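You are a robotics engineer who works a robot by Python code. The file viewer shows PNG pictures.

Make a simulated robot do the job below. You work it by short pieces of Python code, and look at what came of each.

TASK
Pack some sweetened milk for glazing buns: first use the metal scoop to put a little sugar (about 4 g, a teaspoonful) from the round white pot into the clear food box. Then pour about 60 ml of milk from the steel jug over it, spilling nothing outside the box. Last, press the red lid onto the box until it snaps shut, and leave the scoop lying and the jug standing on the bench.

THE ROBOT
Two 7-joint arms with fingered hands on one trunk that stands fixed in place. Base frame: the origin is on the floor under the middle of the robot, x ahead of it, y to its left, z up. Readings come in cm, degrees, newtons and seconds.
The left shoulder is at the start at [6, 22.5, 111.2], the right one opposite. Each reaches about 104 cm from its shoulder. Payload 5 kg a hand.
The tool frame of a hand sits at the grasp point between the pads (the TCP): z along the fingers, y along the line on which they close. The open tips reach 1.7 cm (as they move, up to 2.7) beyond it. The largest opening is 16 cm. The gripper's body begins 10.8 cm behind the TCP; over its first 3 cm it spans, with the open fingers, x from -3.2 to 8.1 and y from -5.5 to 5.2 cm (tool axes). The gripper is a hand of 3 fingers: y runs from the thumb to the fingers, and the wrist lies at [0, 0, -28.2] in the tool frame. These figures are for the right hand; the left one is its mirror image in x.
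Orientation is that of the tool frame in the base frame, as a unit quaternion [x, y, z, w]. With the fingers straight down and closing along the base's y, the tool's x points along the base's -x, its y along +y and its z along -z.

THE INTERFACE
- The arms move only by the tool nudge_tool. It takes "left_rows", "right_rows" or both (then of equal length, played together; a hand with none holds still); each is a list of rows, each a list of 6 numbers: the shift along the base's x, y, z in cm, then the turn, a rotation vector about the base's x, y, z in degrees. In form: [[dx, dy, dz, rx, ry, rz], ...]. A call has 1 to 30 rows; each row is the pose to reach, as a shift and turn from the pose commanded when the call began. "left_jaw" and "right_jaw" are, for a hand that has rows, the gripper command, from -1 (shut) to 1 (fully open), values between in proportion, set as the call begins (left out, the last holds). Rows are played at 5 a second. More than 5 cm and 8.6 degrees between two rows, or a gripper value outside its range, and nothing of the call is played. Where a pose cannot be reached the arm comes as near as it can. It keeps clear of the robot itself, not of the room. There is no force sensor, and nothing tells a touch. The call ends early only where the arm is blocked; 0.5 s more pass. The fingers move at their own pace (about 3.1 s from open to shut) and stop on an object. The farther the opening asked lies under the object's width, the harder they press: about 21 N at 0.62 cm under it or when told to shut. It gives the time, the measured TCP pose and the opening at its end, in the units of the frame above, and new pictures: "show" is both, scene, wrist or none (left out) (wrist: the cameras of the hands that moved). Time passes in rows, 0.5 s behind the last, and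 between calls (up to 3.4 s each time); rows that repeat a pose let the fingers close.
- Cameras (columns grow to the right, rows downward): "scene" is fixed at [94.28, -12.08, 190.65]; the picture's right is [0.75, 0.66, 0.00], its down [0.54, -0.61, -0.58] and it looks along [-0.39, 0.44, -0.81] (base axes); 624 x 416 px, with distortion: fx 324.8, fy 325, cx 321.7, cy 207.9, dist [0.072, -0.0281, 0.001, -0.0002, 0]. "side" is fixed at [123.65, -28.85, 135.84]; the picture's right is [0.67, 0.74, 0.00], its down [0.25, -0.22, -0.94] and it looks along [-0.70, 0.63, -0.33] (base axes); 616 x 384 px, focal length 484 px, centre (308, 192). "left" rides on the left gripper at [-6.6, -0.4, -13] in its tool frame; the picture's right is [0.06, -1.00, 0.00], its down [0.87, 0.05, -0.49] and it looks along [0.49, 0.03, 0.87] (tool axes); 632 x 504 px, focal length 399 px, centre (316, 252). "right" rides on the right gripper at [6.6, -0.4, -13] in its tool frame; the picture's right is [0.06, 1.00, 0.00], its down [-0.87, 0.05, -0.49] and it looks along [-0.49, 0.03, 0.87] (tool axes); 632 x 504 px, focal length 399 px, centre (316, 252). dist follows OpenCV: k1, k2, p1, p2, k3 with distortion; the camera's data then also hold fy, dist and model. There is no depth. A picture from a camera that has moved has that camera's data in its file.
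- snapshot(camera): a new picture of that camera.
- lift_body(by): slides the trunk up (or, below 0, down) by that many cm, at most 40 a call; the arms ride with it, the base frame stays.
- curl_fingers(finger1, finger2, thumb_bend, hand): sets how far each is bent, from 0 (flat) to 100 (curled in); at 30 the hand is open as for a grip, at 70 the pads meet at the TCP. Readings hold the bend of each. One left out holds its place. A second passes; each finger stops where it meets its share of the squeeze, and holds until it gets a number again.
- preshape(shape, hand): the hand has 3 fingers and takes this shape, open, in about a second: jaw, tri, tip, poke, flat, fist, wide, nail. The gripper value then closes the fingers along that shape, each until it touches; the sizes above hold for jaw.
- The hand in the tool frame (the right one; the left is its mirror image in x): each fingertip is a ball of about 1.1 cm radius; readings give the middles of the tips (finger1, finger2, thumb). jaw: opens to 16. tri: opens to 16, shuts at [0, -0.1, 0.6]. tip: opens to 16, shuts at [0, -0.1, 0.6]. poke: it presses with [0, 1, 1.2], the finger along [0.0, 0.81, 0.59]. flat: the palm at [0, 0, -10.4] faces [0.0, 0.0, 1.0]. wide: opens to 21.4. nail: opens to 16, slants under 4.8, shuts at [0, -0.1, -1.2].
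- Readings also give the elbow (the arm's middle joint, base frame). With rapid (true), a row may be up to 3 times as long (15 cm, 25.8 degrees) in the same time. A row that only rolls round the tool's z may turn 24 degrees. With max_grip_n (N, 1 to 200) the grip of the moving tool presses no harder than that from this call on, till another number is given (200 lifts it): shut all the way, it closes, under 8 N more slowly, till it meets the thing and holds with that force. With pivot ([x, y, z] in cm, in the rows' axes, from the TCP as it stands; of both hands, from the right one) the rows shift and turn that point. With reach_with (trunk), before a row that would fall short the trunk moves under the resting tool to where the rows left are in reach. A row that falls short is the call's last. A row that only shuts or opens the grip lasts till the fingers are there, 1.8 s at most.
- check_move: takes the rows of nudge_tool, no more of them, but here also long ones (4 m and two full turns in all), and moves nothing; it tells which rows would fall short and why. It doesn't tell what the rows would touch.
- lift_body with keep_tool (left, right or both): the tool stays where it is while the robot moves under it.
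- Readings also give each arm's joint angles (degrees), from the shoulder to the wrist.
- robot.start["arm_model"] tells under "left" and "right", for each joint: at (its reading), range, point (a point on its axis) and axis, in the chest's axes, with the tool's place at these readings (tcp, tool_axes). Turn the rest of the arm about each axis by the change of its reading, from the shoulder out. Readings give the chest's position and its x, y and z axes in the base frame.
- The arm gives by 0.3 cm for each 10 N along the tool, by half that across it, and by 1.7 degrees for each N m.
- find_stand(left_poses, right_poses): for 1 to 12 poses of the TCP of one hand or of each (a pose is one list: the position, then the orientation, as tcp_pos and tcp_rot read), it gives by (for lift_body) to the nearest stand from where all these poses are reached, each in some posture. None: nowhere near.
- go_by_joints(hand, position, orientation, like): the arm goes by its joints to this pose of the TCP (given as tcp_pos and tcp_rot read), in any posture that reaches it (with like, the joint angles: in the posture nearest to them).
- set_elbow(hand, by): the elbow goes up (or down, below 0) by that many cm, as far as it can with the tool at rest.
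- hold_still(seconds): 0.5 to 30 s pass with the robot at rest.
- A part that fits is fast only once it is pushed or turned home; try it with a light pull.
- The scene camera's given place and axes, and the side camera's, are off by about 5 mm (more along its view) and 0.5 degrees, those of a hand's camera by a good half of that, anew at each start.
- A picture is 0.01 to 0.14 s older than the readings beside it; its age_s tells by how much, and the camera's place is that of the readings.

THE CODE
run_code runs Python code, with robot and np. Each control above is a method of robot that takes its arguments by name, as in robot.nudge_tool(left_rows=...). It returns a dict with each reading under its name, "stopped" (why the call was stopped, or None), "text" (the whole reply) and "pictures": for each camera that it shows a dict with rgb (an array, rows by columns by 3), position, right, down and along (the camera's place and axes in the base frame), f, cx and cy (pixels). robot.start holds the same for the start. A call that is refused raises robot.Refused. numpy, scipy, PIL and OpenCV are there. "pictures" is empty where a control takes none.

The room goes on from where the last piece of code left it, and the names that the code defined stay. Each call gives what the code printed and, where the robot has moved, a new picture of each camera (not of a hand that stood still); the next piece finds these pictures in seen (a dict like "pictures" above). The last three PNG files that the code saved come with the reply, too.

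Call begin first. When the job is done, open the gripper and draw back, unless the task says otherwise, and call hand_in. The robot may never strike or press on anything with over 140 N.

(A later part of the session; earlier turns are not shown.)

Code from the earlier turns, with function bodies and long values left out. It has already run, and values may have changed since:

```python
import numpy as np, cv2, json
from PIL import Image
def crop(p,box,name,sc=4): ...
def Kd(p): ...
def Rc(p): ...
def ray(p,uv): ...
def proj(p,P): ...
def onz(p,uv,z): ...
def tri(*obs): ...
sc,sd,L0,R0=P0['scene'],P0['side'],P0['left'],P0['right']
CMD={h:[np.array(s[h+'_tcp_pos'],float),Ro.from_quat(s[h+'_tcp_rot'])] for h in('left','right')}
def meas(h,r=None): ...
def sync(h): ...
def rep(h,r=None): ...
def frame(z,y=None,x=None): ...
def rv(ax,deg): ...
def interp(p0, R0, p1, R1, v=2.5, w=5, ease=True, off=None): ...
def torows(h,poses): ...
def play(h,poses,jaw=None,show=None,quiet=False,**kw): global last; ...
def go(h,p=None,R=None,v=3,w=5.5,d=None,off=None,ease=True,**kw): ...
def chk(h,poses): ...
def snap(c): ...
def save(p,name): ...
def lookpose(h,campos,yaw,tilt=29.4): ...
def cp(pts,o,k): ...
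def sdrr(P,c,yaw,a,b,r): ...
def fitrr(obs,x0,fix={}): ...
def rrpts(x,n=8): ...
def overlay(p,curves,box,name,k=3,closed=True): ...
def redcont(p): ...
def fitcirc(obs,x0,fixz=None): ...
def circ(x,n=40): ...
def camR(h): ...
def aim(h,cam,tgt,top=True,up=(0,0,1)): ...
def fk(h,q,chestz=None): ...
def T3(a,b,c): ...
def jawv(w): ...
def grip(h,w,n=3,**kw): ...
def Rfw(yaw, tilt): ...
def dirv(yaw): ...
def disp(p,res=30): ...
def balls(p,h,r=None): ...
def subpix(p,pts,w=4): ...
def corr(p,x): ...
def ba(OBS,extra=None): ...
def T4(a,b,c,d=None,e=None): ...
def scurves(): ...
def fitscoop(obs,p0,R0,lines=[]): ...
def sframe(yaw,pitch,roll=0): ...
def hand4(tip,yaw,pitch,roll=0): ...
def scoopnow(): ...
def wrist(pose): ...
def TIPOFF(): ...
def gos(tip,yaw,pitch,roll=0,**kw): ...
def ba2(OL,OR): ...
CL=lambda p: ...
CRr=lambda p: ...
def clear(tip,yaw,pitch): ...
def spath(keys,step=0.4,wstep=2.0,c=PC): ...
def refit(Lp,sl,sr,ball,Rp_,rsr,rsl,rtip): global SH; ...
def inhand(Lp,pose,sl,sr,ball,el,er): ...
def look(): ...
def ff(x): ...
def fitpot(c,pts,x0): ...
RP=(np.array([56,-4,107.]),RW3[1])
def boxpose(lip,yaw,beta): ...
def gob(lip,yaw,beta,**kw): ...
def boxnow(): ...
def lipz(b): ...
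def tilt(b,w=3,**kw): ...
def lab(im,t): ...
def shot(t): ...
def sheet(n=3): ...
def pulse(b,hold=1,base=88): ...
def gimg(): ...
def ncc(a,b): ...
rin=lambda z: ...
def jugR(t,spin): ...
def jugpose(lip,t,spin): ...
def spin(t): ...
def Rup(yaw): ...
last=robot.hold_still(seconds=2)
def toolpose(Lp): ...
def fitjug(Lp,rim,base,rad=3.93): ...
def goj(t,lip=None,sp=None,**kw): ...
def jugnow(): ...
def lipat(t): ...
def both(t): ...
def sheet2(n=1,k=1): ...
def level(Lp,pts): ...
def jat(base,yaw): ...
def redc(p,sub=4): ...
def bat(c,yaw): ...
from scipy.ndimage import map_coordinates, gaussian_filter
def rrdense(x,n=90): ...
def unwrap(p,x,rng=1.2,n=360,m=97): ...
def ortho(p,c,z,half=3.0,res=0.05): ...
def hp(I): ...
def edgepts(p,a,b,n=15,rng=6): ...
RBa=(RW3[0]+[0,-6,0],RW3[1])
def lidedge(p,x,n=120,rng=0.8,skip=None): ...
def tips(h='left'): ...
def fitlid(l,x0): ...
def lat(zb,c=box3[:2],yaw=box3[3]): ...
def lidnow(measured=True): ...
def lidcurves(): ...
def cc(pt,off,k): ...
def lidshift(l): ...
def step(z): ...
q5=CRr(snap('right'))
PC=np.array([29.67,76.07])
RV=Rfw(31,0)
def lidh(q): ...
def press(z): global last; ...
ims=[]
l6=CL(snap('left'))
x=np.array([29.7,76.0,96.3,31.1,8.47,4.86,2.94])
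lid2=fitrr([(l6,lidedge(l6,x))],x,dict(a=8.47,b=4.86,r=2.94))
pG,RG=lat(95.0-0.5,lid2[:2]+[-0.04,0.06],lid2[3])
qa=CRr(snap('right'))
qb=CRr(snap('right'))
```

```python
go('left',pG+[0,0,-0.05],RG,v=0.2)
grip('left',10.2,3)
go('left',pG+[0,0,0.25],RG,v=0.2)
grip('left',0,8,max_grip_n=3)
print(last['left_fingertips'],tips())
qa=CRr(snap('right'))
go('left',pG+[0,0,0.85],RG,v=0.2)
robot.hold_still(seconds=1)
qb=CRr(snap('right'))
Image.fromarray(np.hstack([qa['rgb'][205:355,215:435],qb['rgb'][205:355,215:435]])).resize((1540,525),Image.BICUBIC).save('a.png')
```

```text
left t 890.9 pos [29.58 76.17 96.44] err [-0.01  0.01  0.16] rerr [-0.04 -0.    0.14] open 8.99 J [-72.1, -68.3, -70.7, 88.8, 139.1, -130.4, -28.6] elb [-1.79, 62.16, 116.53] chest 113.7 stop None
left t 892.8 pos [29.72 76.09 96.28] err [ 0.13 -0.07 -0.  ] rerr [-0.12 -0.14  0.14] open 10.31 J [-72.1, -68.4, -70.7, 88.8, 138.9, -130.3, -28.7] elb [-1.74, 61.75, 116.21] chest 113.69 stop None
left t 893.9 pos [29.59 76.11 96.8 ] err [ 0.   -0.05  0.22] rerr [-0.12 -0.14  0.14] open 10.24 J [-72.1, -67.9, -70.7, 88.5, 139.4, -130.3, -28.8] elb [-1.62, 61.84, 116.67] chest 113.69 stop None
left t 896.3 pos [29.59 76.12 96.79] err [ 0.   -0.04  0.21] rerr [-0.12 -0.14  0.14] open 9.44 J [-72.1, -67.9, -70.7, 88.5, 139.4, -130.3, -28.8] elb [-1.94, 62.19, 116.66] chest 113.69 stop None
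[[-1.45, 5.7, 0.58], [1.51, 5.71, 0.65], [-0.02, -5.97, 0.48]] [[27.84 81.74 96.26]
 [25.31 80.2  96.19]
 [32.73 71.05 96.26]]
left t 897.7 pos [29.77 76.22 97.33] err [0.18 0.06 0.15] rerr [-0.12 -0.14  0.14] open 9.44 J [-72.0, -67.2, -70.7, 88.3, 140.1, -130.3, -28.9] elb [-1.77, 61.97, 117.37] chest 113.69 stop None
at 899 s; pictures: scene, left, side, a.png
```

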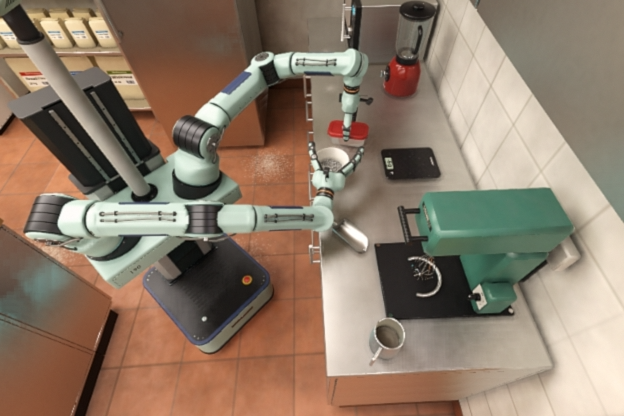

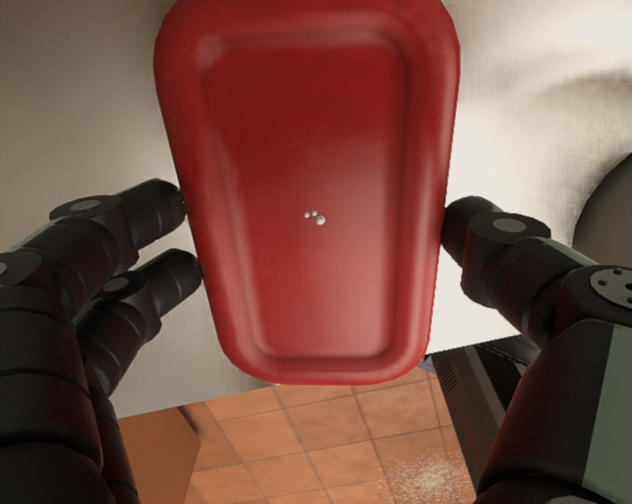

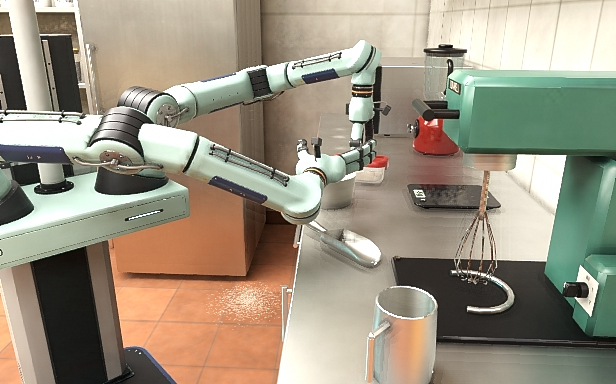

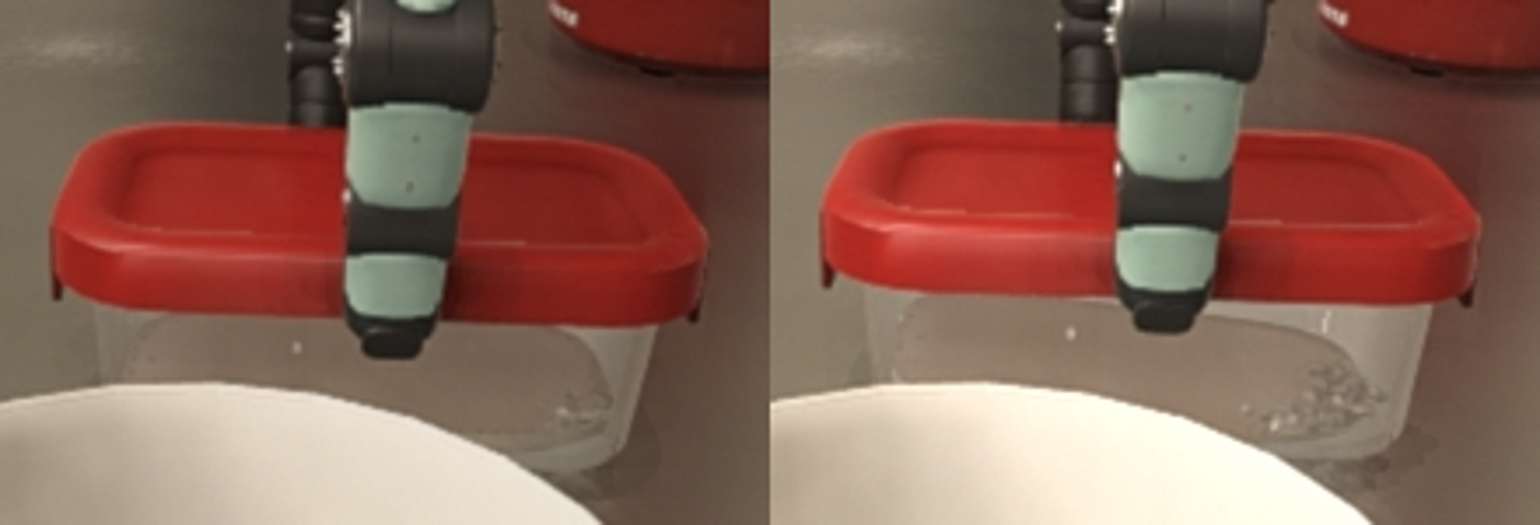

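```python
go('left',pG+[0,0,0.15],RG,v=0.15)
robot.hold_still(seconds=0.7)
grip('left',10.2,3)
grip('left',12.5,3)
go('left',np.array([29.7,76.03,107])+2*dirv(31),Rfw(31,0),v=1.5,jaw=1)
robot.hold_still(seconds=1)
l7=CL(snap('left'));q7=CRr(snap('right'))
lid3=fitrr([(l7,lidedge(l7,lid2))],lid2,dict(a=8.47,b=4.86,r=2.94))
print(lidh(q7))
crop(q7,(215,215,435,345),'a.png',6)
```

```text
left t 903.9 pos [29.68 76.13 96.73] err [ 0.09 -0.03  0.25] rerr [-0.04 -0.    0.14] open 9.4 J [-72.1, -67.6, -71.1, 88.5, 139.3, -129.8, -29.1] elb [-1.41, 61.87, 116.79] chest 113.69 stop None
left t 906.3 pos [29.65 76.15 96.69] err [ 0.06 -0.01  0.21] rerr [-0.12 -0.14  0.14] open 10.11 J [-72.1, -67.7, -71.0, 88.4, 139.3, -129.8, -29.1] elb [-1.99, 62.03, 116.78] chest 113.69 stop None
left t 907.9 pos [29.65 76.15 96.69] err [ 0.06 -0.01  0.21] rerr [-0.12 -0.14  0.14] open 12.18 J [-72.1, -67.7, -71.0, 88.4, 139.3, -129.8, -29.1] elb [-1.99, 62.03, 116.78] chest 113.69 stop None
left t 910.4 pos [ 31.56  77.14 107.22] err [0.15 0.08 0.22] rerr [-0.14  0.08 -0.04] open 15.98 J [-75.8, -55.0, -71.8, 76.4, 152.9, -134.8, -30.8] elb [1.8, 61.07, 124.85] chest 113.14 stop None
{'cx': 29.68, 'cy': 75.94, 'z': 96.32, 'yaw': 31.79, 'a': 8.47, 'b': 4.86, 'r': 2.94} rms 0.019
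[95.03 95.03 95.07 95.12]
at 911 s; pictures: scene, left, side, a.png
```

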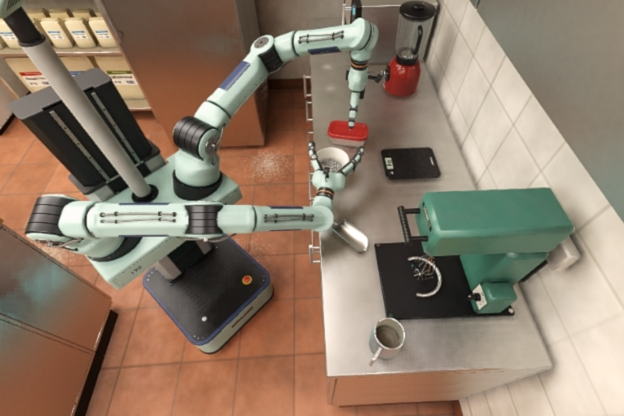

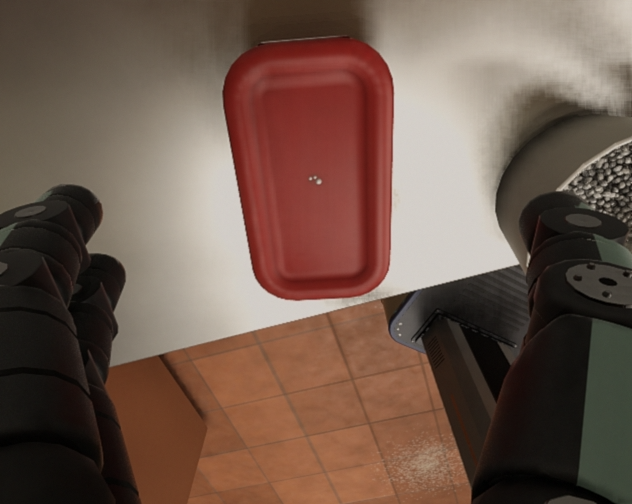

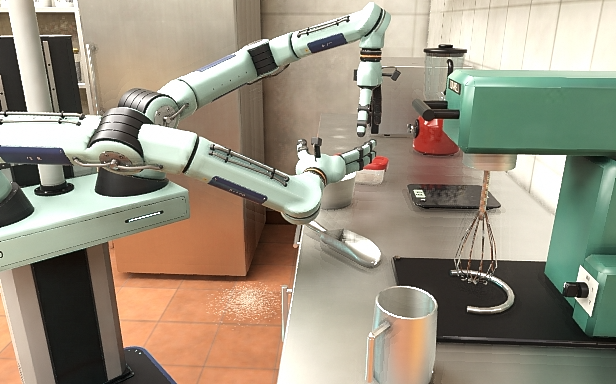

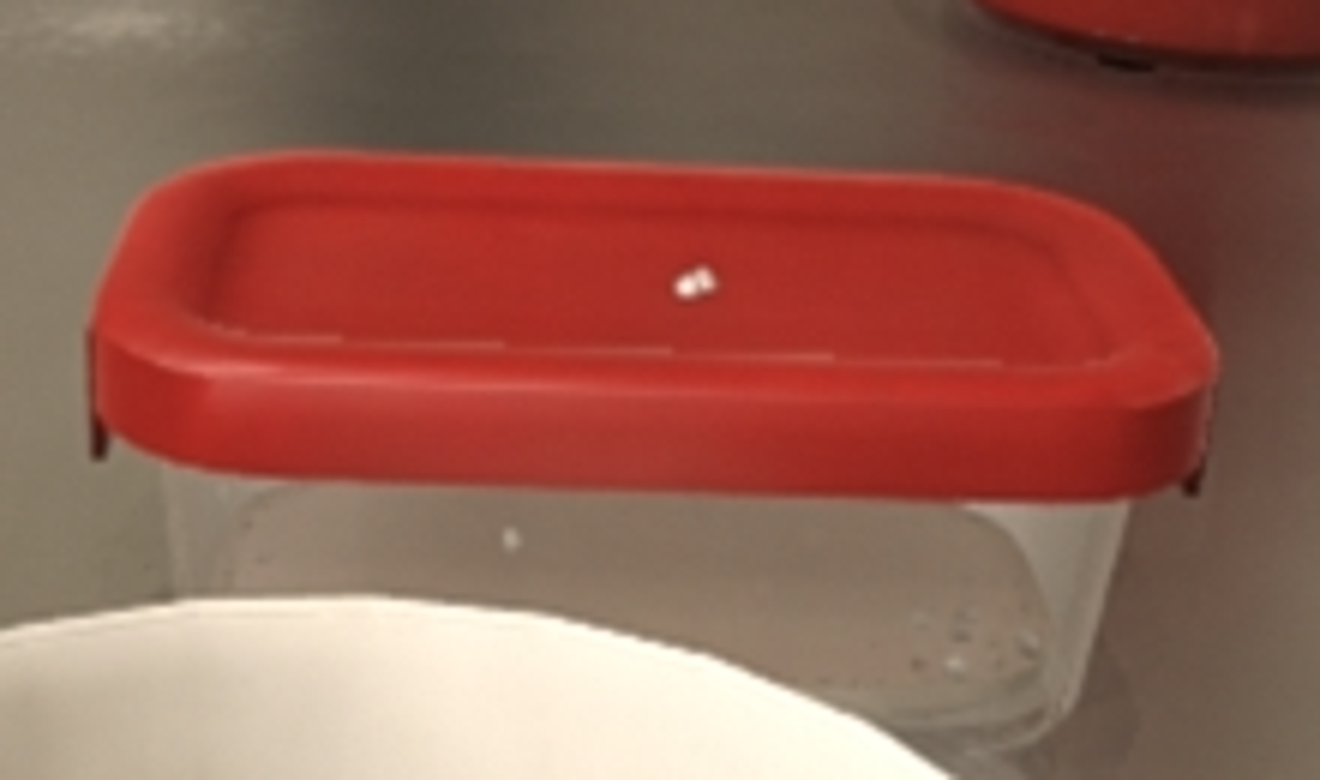

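```python
go('right',*RBa,v=2.5)
go('right',*RP)
S1=(np.array([50,78,110.]),Rfw(35,40));S2=(np.array([33,52,116.]),Rfw(31,25))
print(chk('left',[S1,S2])['text'])
go('left',*S1)
ls=snap('left');crop(ls,(100,0,560,420),'a.png',3)
go('left',*S2)
s=snap('scene')
Image.fromarray(np.hstack([sc['rgb'][60:400,280:560],s['rgb'][60:400,280:560]])).resize((1400,850),Image.BICUBIC).save('b.png')
```

```text
right t 915.3 pos [ 50.89  29.03 106.25] err [ 0.33 -0.07 -0.04] rerr [-0.1   0.25  0.08] open 16.01 J [-3.9, 70.4, 23.4, 110.0, -46.3, -77.0, 101.9] elb [44.59, -21.87, 124.18] chest 113.51 stop None
right t 919.1 pos [ 56.18  -4.15 107.07] err [ 0.18 -0.15  0.07] rerr [-0.    0.03 -0.07] open 16.01 J [26.0, 52.1, 13.3, 111.8, -74.5, -95.2, 134.3] elb [37.03, -43.19, 129.01] chest 113.39 stop None
every row is in reach
left fingertips at the last pose, as now bent (base frame): [[29.7, 60.5, 116.2], [27.4, 59.1, 114.9], [38.0, 44.1, 115.7]]
every row is in reach
left fingertips at the last pose, as now bent (base frame): [[29.7, 60.5, 116.2], [27.4, 59.1, 114.9], [38.0, 44.1, 115.7]]
left t 921.9 pos [ 50.02  77.95 110.19] err [ 0.02 -0.05  0.19] rerr [-0.11 -0.02  0.02] open 15.98 J [-82.1, -70.7, -59.5, 95.4, 102.2, -100.2, -29.8] elb [4.1, 62.61, 115.09] chest 113.88 stop None
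left t 925.6 pos [ 33.11  51.88 116.21] err [ 0.11 -0.12  0.21] rerr [ 0.01 -0.07  0.14] open 15.98 J [-53.1, -51.1, -37.6, 128.2, 146.7, -105.8, -6.1] elb [-9.91, 55.38, 130.94] chest 113.53 stop None
at 926 s; pictures: scene, right, left, side, a.png, b.png
```

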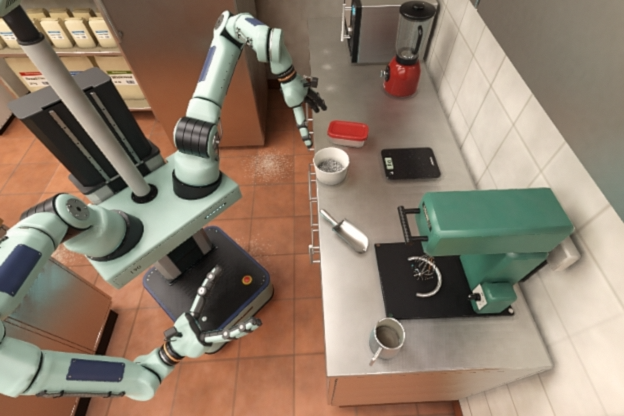

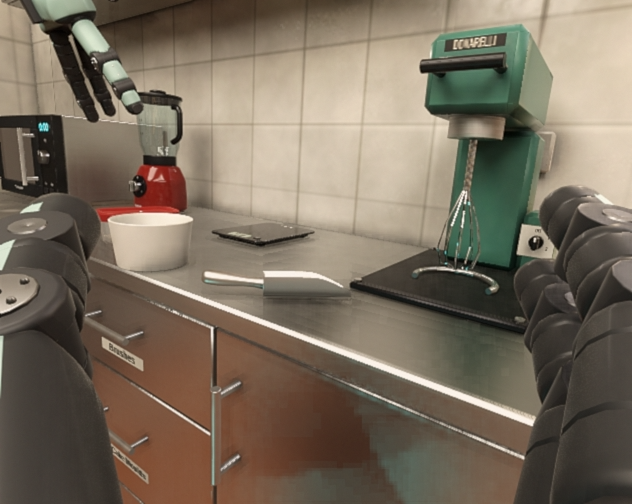

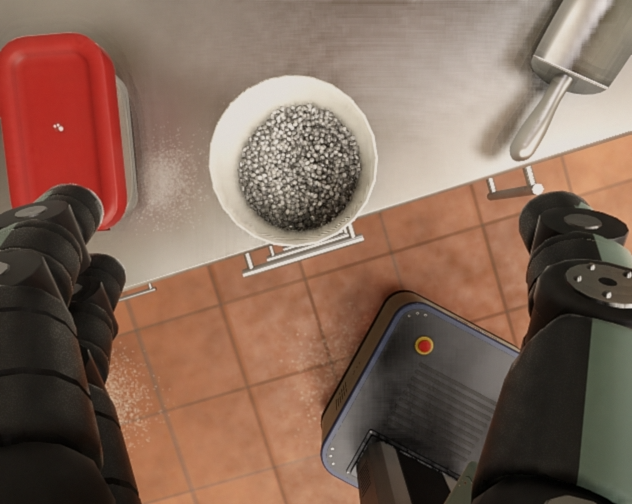

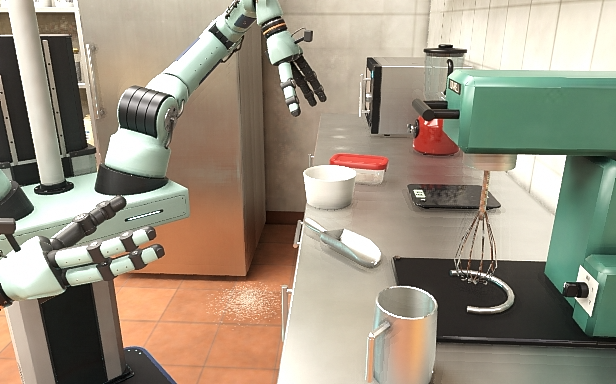

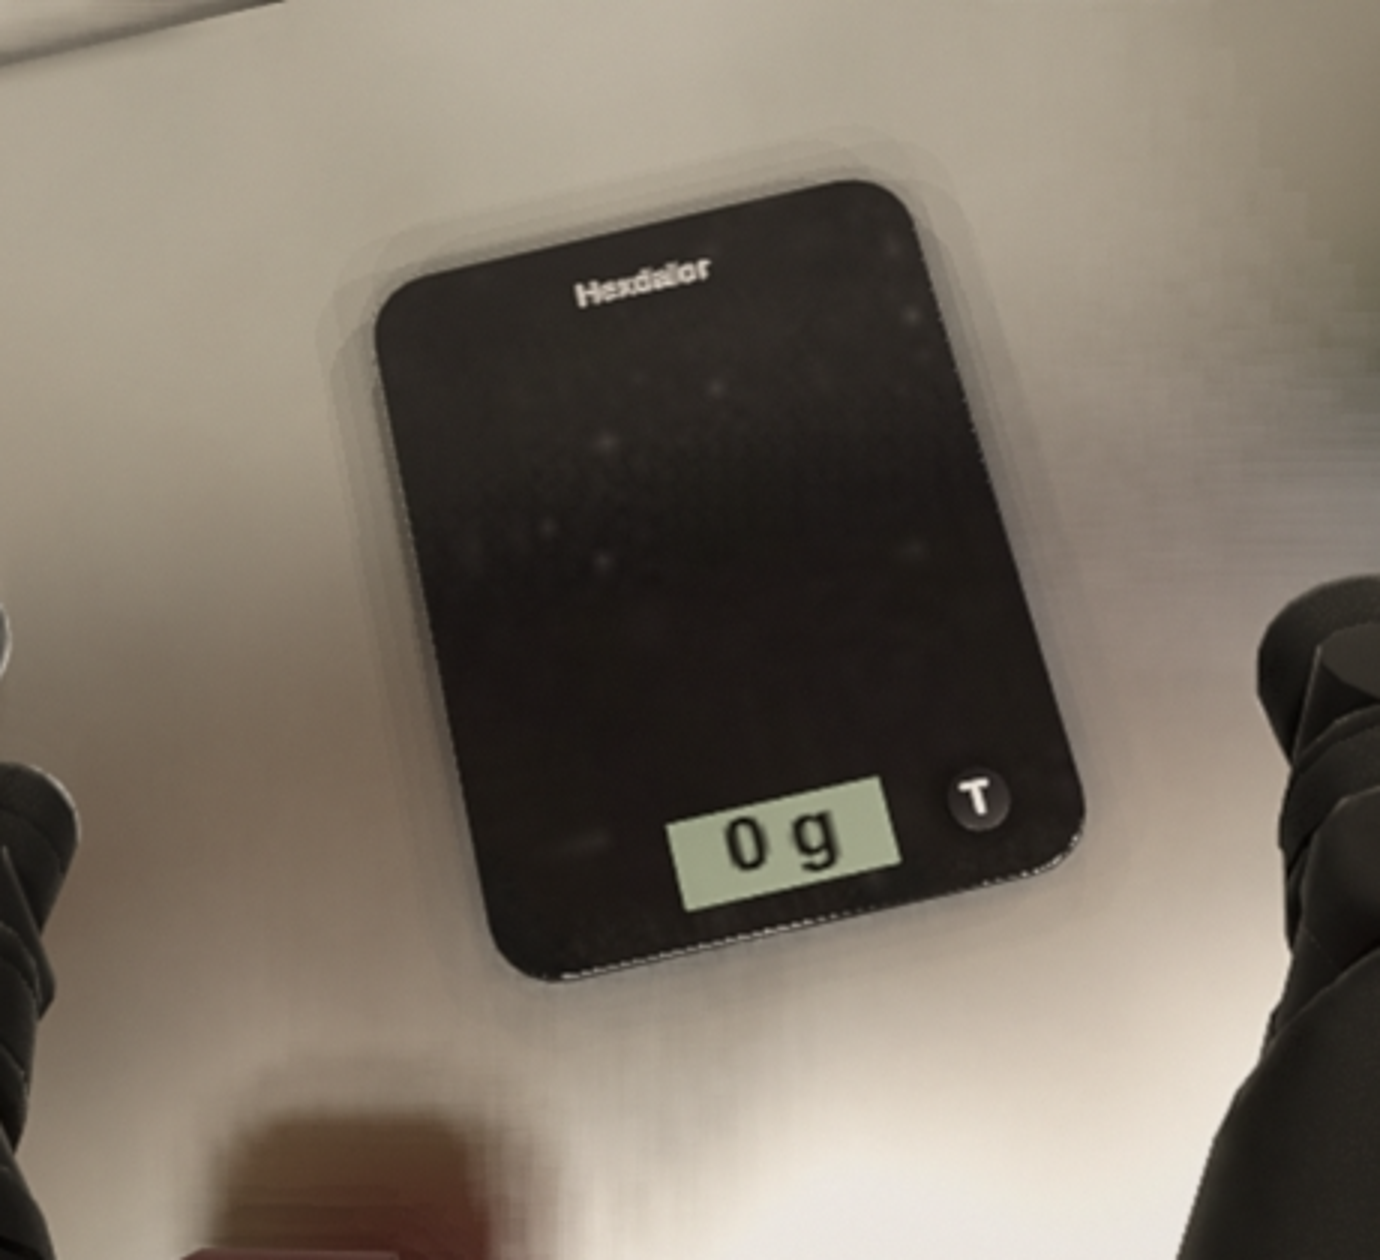

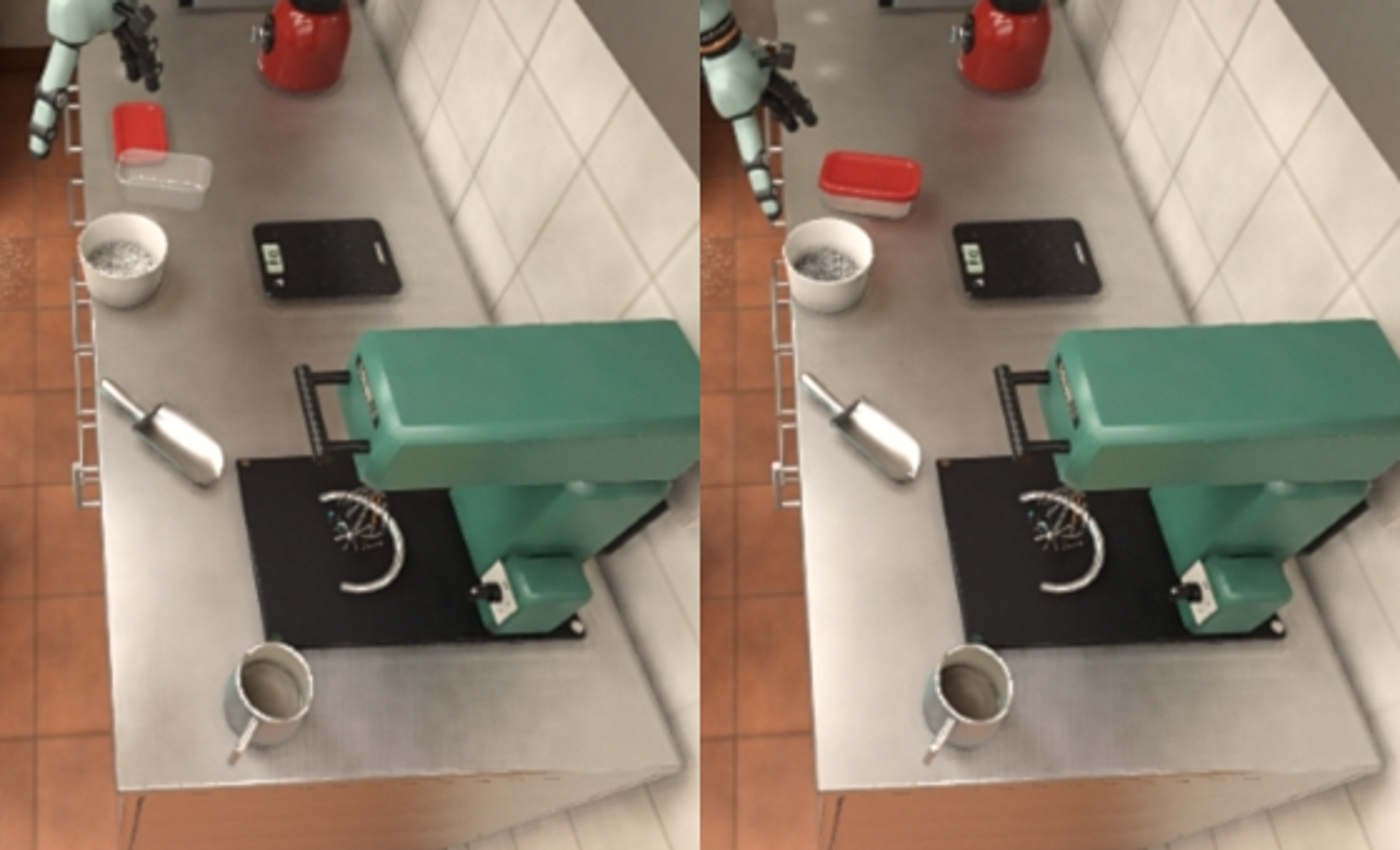

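Request:
hand_in()

```text
Handed in.
```

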